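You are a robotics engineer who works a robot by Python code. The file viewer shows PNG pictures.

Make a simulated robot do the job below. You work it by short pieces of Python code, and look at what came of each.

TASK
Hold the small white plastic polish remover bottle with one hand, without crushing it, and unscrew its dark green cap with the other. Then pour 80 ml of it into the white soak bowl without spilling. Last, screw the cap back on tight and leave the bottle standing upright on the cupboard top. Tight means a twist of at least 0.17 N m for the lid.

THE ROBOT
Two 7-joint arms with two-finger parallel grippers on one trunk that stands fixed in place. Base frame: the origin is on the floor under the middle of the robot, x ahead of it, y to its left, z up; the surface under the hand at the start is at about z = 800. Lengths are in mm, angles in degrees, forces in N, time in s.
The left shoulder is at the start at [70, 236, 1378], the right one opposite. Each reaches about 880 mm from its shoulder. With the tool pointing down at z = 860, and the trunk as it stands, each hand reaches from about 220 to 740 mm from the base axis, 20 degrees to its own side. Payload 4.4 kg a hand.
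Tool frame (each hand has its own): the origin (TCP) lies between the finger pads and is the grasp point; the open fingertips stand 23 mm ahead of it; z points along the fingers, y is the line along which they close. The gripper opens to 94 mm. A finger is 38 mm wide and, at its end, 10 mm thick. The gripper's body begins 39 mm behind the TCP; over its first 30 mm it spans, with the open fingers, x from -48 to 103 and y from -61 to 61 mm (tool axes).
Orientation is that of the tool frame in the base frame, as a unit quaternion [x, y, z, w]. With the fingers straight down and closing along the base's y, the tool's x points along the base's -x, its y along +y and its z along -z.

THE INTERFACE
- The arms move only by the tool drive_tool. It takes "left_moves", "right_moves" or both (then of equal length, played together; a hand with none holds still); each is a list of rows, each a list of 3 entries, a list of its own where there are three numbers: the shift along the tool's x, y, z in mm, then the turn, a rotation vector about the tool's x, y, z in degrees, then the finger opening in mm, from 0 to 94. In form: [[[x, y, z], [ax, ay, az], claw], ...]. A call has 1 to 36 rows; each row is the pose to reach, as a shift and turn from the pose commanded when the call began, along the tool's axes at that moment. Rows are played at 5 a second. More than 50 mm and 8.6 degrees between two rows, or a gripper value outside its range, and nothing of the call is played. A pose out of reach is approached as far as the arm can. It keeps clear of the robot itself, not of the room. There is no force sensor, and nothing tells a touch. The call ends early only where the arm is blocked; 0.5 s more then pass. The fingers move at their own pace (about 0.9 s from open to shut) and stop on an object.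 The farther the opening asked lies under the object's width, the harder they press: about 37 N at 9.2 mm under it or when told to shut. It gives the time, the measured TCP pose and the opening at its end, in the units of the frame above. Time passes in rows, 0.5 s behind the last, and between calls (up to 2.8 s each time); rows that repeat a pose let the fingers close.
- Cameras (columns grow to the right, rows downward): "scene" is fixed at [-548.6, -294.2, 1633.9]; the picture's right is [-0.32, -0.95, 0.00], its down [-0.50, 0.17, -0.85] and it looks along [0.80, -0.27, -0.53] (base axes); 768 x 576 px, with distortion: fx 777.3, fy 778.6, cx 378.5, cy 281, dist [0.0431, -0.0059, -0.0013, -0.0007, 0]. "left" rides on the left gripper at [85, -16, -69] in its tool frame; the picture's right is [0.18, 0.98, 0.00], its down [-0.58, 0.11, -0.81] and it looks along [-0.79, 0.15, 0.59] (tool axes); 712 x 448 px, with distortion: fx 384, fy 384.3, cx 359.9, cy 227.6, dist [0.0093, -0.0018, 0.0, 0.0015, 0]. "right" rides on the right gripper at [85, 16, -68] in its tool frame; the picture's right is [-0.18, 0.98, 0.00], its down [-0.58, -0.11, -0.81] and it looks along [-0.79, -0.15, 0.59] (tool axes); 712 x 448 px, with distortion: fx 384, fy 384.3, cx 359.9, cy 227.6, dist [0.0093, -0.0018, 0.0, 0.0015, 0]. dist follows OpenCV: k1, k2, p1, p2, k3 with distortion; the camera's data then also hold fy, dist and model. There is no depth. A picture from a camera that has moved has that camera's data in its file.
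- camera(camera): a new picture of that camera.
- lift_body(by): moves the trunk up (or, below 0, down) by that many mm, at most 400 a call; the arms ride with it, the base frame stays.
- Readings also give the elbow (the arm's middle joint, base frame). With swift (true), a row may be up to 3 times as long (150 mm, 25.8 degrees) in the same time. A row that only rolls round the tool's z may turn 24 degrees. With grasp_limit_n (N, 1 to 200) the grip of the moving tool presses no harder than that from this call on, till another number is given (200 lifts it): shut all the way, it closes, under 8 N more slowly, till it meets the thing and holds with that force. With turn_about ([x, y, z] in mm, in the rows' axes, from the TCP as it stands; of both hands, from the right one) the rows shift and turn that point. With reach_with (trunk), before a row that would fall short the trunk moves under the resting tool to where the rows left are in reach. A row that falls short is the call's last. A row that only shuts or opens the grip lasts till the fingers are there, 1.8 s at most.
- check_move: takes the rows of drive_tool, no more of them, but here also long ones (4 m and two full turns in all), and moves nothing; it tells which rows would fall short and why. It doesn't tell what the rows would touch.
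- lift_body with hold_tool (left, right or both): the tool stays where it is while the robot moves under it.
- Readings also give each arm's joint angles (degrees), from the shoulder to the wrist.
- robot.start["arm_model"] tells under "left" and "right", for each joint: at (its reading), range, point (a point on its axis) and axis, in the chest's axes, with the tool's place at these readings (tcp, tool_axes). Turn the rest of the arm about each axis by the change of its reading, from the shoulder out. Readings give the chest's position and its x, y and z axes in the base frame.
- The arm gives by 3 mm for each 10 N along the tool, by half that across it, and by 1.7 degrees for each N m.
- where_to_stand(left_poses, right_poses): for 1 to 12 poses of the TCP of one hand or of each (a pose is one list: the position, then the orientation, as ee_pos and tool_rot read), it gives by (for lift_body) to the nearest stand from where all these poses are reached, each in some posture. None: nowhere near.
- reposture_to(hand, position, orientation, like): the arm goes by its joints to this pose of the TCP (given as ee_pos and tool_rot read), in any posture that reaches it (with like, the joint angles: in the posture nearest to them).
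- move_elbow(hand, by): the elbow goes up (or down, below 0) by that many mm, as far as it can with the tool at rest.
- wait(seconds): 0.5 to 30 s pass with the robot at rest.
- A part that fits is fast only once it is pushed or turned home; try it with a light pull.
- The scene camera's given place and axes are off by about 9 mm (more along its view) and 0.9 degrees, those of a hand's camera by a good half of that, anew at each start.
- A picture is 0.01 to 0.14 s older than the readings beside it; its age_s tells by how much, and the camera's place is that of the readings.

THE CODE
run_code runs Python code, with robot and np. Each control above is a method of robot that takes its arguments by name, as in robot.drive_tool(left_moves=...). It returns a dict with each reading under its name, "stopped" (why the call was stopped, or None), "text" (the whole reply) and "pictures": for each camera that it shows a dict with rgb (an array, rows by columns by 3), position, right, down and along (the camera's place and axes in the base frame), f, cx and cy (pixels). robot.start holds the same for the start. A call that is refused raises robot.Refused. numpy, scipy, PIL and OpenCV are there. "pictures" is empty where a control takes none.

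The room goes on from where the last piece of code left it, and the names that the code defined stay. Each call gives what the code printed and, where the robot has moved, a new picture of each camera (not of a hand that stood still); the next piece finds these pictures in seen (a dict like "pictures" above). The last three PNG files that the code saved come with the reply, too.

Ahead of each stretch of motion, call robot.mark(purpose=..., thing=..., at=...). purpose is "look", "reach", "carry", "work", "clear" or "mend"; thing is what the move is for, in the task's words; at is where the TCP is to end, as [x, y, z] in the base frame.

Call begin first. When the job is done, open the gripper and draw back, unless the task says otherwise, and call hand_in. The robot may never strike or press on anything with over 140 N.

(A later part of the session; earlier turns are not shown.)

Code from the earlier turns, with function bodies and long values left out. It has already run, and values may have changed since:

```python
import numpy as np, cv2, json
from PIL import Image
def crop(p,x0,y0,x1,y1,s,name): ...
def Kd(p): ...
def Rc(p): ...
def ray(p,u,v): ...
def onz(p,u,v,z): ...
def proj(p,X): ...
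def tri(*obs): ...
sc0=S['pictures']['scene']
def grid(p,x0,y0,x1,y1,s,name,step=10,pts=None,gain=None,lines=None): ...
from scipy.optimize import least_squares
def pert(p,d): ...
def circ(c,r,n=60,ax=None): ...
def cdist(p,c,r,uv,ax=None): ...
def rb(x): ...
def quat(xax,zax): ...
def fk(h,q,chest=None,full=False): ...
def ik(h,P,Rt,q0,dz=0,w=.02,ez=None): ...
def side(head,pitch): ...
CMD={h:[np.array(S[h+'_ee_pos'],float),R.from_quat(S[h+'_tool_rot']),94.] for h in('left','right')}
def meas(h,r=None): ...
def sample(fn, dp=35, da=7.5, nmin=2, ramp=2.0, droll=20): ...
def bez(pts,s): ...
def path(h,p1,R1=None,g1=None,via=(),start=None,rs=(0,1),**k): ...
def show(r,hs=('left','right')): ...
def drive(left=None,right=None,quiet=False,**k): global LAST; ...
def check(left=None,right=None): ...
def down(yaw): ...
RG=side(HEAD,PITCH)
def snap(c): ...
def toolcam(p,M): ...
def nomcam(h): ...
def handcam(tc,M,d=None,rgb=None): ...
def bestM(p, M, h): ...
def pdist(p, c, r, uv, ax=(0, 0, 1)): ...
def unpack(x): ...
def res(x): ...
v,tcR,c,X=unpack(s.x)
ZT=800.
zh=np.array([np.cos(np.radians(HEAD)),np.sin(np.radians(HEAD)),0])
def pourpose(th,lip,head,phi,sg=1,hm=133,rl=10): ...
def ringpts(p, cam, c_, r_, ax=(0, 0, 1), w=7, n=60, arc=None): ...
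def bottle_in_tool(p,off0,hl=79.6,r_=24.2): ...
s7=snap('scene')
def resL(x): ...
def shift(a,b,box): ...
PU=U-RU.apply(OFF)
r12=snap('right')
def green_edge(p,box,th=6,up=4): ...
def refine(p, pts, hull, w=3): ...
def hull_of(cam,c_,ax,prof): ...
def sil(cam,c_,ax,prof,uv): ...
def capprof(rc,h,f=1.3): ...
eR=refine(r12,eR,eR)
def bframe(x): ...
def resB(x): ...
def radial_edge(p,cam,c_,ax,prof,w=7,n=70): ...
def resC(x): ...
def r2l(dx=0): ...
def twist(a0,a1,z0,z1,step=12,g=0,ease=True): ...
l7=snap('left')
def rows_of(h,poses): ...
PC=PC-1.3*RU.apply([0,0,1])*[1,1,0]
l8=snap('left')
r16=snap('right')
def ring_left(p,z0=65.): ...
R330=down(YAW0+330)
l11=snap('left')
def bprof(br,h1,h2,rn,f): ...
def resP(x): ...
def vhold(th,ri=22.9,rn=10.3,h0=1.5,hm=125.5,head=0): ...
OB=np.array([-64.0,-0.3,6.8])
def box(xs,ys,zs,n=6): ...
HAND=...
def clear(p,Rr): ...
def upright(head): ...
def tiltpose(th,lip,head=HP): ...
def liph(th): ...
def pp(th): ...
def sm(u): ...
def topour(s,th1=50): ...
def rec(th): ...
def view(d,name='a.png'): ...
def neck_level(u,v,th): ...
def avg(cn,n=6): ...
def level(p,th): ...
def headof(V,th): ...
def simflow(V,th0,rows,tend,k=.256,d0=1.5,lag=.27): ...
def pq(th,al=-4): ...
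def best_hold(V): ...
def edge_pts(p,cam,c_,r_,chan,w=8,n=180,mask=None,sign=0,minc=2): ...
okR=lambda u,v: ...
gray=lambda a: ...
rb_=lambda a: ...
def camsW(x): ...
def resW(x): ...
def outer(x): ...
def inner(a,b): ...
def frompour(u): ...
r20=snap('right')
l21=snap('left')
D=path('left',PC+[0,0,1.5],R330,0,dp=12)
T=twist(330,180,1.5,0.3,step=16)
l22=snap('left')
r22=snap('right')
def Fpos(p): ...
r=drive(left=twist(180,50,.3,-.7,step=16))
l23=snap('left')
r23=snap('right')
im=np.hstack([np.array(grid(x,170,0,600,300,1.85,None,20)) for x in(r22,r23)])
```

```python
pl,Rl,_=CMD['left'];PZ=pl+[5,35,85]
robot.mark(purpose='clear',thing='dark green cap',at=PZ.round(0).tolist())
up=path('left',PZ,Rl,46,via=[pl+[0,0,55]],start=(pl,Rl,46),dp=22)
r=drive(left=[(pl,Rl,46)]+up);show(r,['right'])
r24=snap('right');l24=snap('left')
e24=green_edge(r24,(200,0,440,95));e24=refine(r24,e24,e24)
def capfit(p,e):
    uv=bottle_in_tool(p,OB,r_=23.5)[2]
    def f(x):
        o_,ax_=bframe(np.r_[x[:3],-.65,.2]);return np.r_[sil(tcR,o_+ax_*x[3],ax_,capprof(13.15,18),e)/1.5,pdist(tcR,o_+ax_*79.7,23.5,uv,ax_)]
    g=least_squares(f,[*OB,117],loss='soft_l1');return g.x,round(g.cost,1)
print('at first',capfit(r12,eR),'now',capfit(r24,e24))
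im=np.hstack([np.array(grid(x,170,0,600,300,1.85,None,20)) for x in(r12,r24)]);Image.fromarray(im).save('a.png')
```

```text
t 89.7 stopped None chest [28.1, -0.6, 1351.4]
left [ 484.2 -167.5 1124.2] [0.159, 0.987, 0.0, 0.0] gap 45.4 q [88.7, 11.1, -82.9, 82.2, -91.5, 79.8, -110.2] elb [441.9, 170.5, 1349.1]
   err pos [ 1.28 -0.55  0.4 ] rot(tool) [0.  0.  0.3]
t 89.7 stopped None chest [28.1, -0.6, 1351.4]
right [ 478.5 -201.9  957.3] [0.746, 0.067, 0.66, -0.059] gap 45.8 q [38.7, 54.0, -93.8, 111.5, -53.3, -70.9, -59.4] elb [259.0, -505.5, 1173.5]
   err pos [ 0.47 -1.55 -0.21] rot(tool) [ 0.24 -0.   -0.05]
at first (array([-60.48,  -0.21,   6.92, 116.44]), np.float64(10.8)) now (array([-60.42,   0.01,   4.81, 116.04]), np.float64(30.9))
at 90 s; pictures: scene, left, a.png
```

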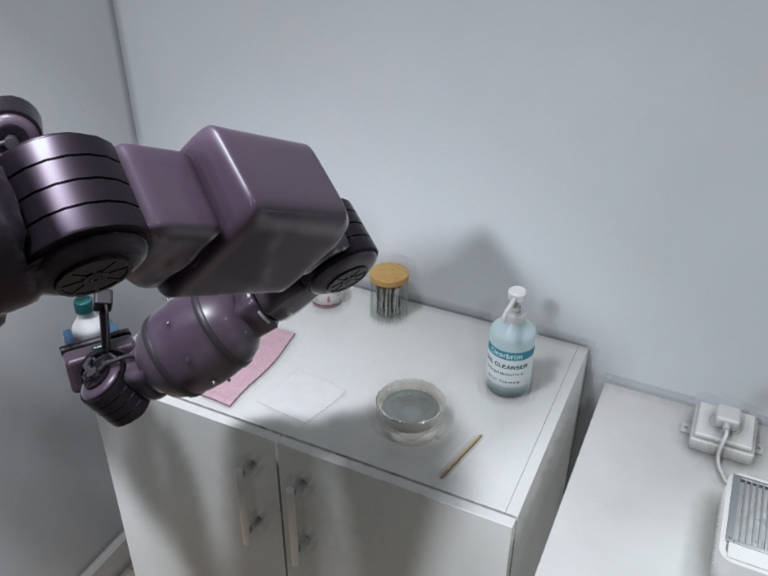

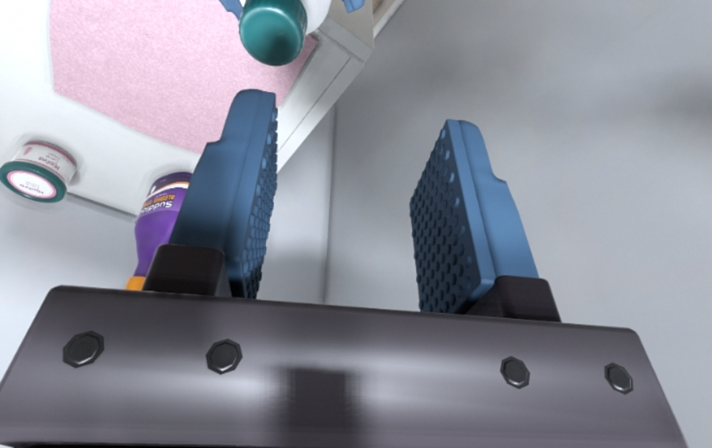

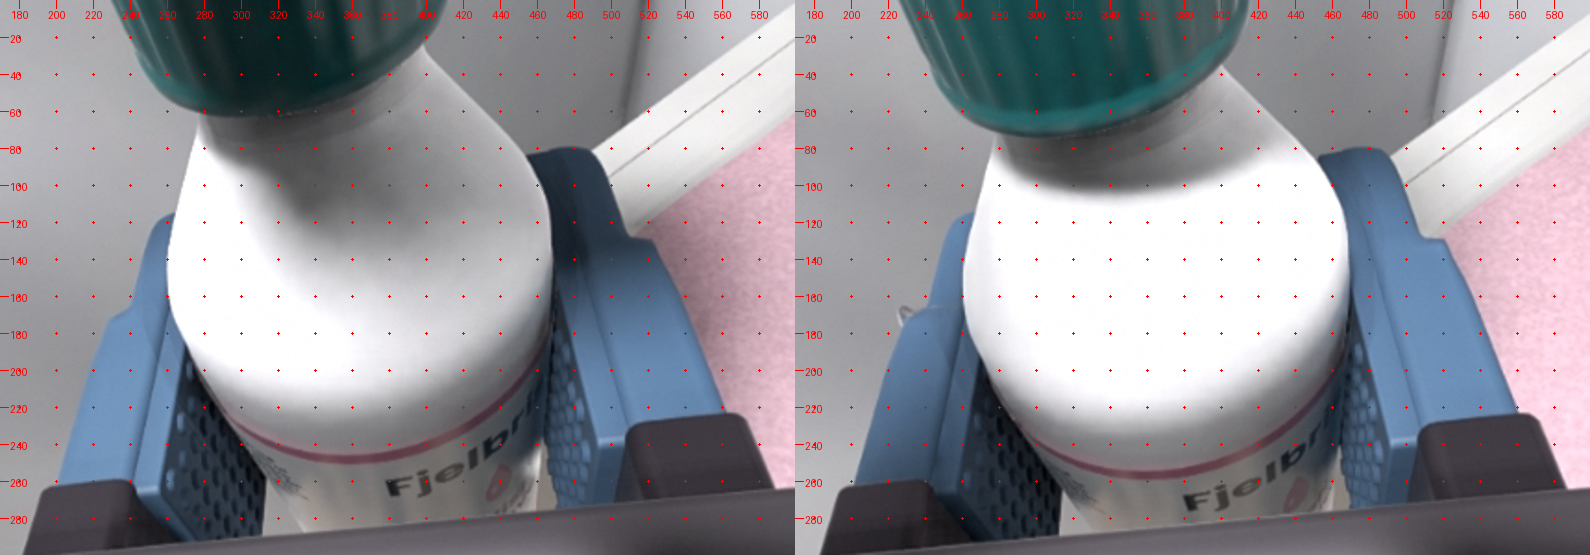

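```python
BF=np.array([507,-739,ZT]);PF=BF+[0,0,61.8]-.5*zh
hov=PF+[0,0,12]
P5=path('right',hov,RG,0,via=[PU+[-20,-130,0],PF+[-60,160,115],PF+[-5,10,90]],rs=(0,.88),dp=38,ramp=3)
P5+=[(PF+[0,0,5],RG,0),(PF+[0,0,1.5],RG,0),(PF,RG,0)]
jar=np.array([612,-718.])
for p,Rr,g in P5[8:]:
    H=p+Rr.apply(HAND);low=H[H[:,2]<ZT+105];print(p.round(0),clear(p,Rr).round(0),round(np.hypot(*(low[:,:2]-jar).T).min()-38) if len(low) else None)
check(right=P5)
robot.mark(purpose='carry',thing='polish remover bottle',at=PF.round(0).tolist())
r=drive(right=P5)
r25=snap('right');s25=snap('scene');print('label',shift(r24,r25,(375,245,435,280)))
im=np.hstack([np.array(grid(x,385,268,455,362,9,None,10)) for x in(s7,s25)]);Image.fromarray(im).save('b.png')
```

```text
[ 466. -490.  961.] [ 96. 132. 284.] 211
[ 468. -527.  959.] [ 94. 110. 248.] 178
[ 471. -565.  956.] [ 91.  92. 215.] 147
[ 476. -603.  951.] [ 87.  79. 183.] 118
[ 482. -640.  945.] [ 80.  70. 155.] 91
[ 489. -675.  934.] [ 70.  61. 131.] 69
[ 497. -707.  919.] [ 54.  51. 115.] 35
[ 503. -727.  901.] [ 36.  45. 109.] 29
[ 506. -737.  883.] [ 18.  41. 108.] 29
[ 507. -739.  874.] [  9.  41. 108.] 29
[ 507. -739.  867.] [  2.  40. 108.] 29
[ 507. -739.  863.] [ -1.  38. 108.] 29
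[ 507. -739.  862.] [ -3.  37. 108.] 29
every row is in reach
t 94.3 stopped None chest [29.2, 0.1, 1349.5]
right [ 507.7 -738.5  862.1] [0.624, -0.412, 0.554, 0.366] gap 45.8 q [30.4, 51.6, -77.1, 39.2, -15.1, -61.0, -35.4] elb [234.5, -501.0, 1144.7]
   err pos [0.9  0.04 0.3 ] rot(tool) [ 0.11  0.21 -0.03]
Traceback (most recent call last):
  File "code77", line 12, in <module>
    r25=snap('right');s25=snap('scene');print('label',shift(r24,r25,(375,245,435,280)))
                                                      ~~~~~^^^^^^^^^^^^^^^^^^^^^^^^^^^
  File "code33", line 7, in shift
    cc,W=cv2.findTransformECC(A[y0:y1,x0:x1].copy(),Bq,W,cv2.MOTION_TRANSLATION,(3,100,1e-6),None,3)
         ~~~~~~~~~~~~~~~~~~~~^^^^^^^^^^^^^^^^^^^^^^^^^^^^^^^^^^^^^^^^^^^^^^^^^^^^^^^^^^^^^^^^^^^^^^^
cv2.error: OpenCV(4.12.0) /io/opencv/modules/video/src/ecc.cpp:574: error: (-7:Iterations do not converge) NaN encountered. in function 'findTransformECC'
at 94 s; pictures: scene, right
```

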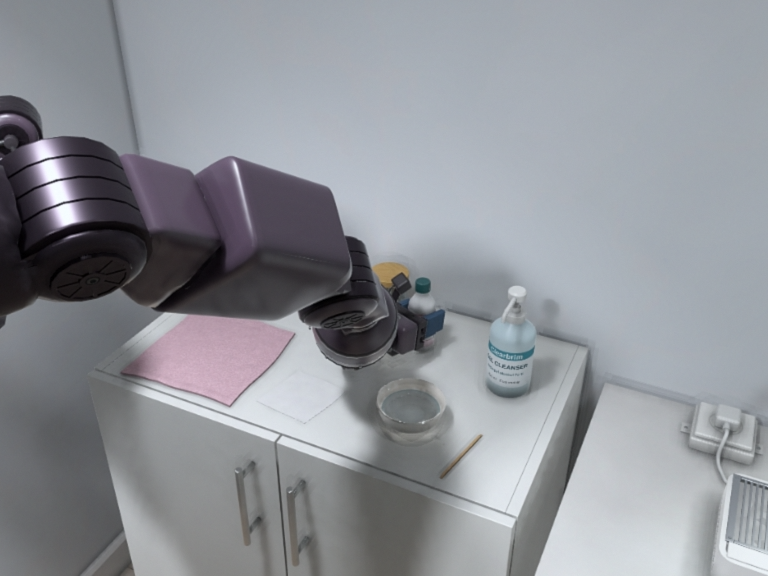

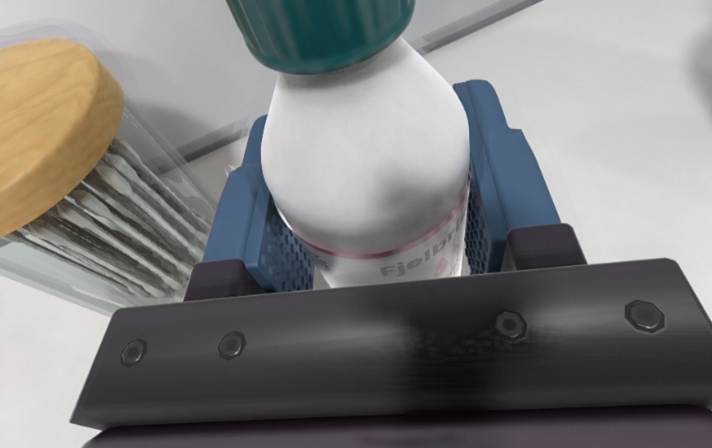

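```python
im=np.hstack([np.array(grid(x,395,268,455,362,9,None,10)) for x in(sc0,s25)]);Image.fromarray(im).save('b.png')
print(shift(sc0,s25,(412,273,434,296)))
```

```text
(array([-1.02,  0.54]), 0.981)
at 94 s; pictures: b.png
```

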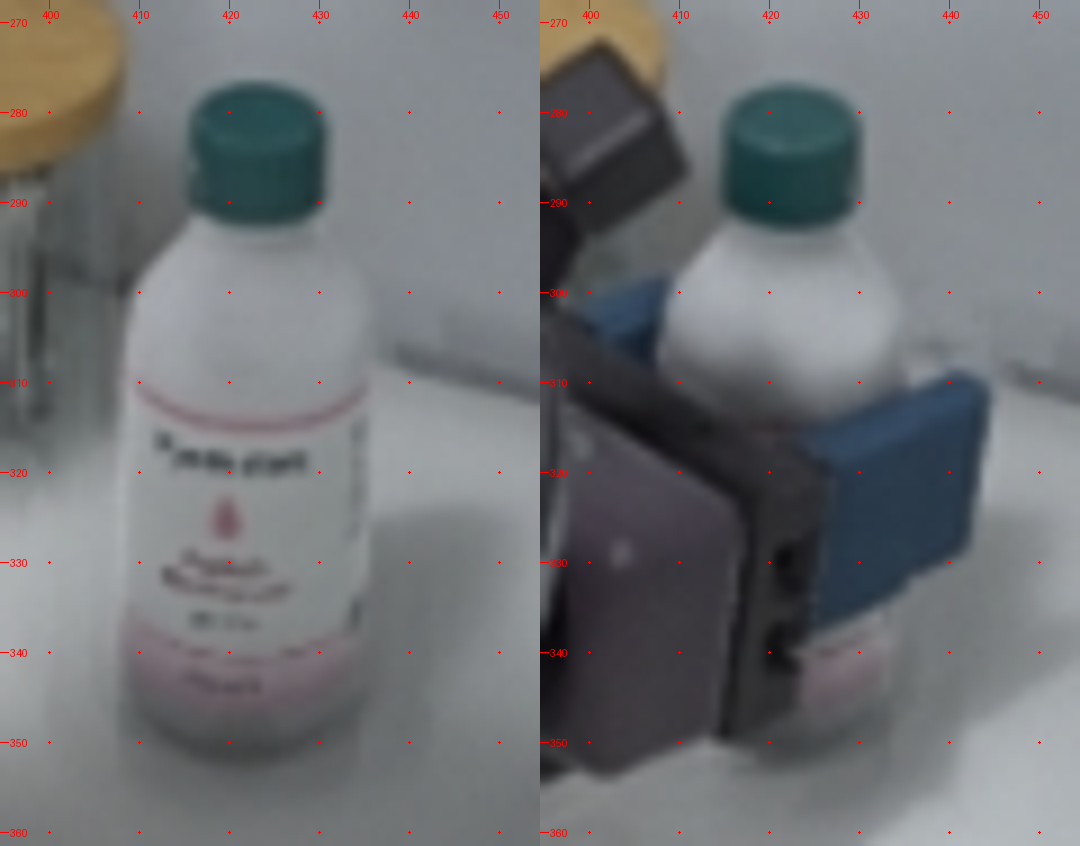

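```python
PE=PF-170*zh+[0,0,120]
robot.mark(purpose='clear',thing='polish remover bottle',at=PE.round(0).tolist())
out=path('right',PE,RG,74,via=[PF-70*zh+[0,0,4],PF-130*zh+[0,0,30]],start=(PF,RG,74),dp=30,ramp=3)
print([ (round((p-PF)@zh),round(p[2])) for p,_,_ in out])
r=drive(right=[(PF,RG,74),(PF,RG,74)]+out)
sF=snap('scene');rE=snap('right')
im=np.hstack([np.array(grid(x,350,250,550,490,4,None,20)) for x in(sc0,sF)]);Image.fromarray(im).save('a.png')
```

```text
[(-6, 862), (-21, 864), (-43, 868), (-69, 876), (-93, 887), (-114, 903), (-133, 922), (-149, 943), (-161, 963), (-167, 976), (-170, 982)]
t 98.0 stopped None chest [29.3, -0.1, 1350.0]
right [ 440.6 -582.9  980.7] [0.623, -0.414, 0.553, 0.367] gap 73.8 q [28.6, 72.7, -76.1, 100.0, -9.3, -100.2, -44.8] elb [178.8, -582.9, 1242.1]
   err pos [ 0.22 -0.85 -1.1 ] rot(tool) [-0.17  0.16  0.06]
at 98 s; pictures: scene, right, a.png
```

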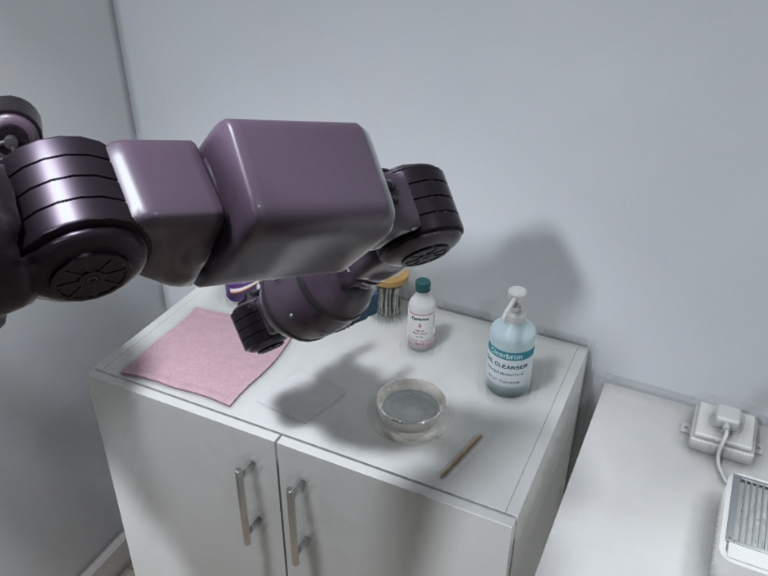

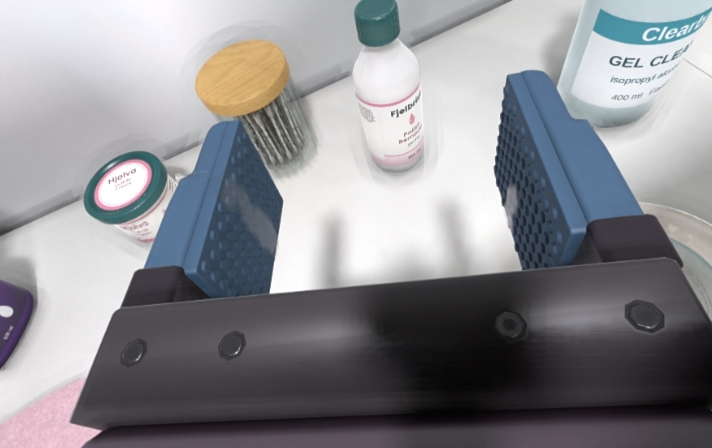

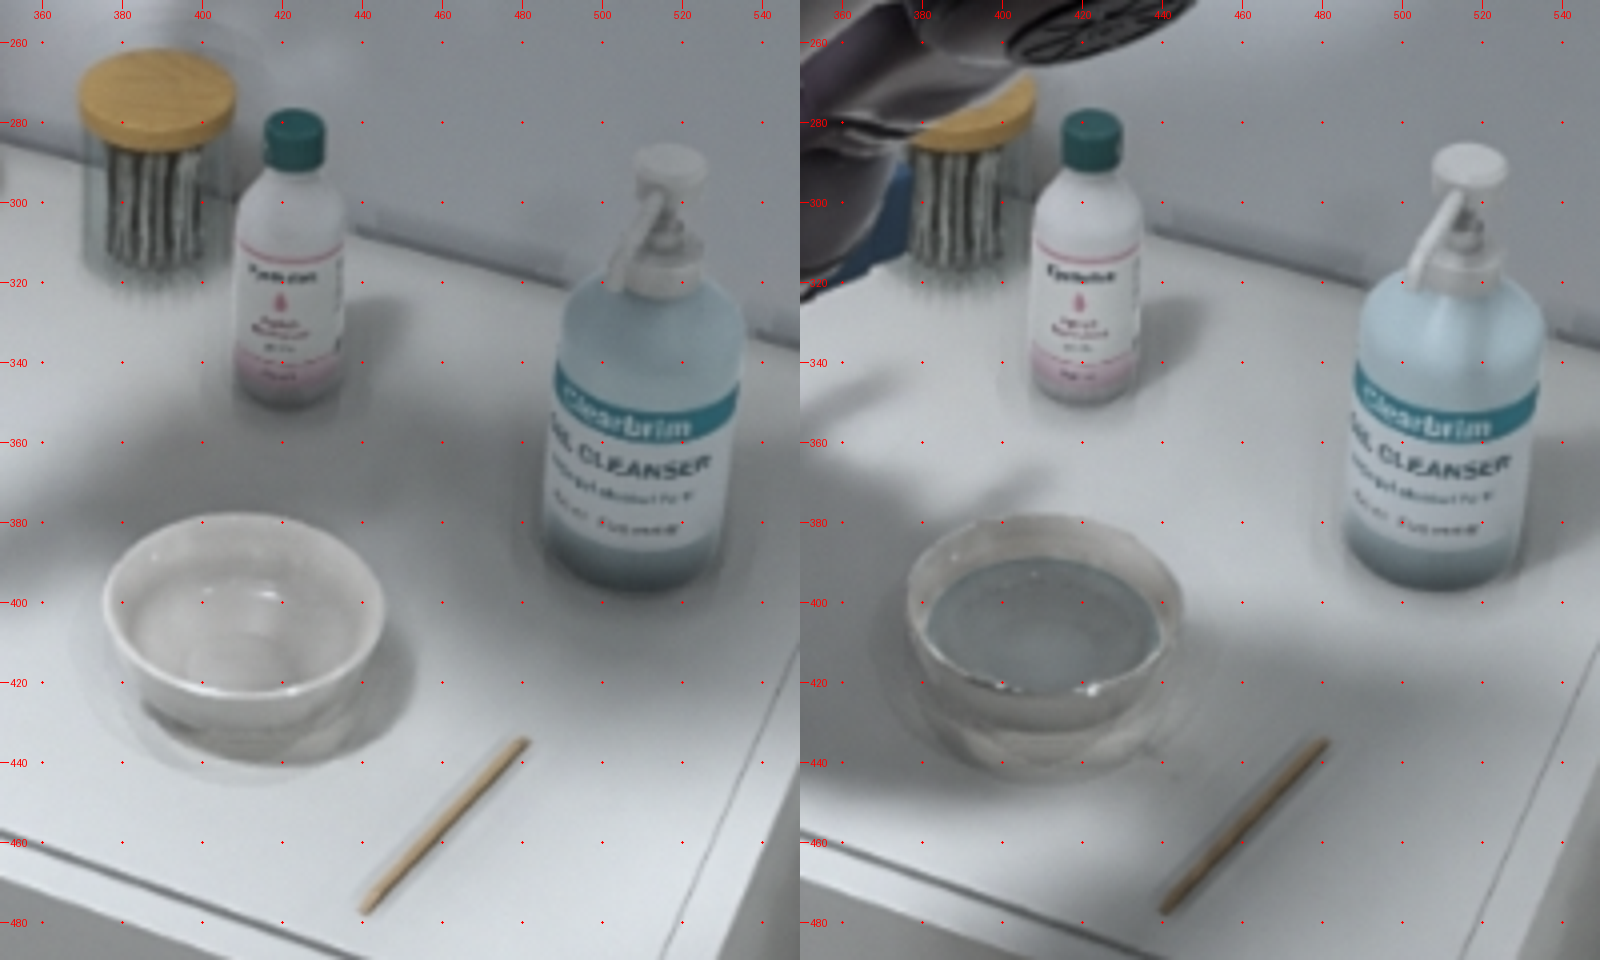

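Request:
hand_in()

```text
Handed in.
```

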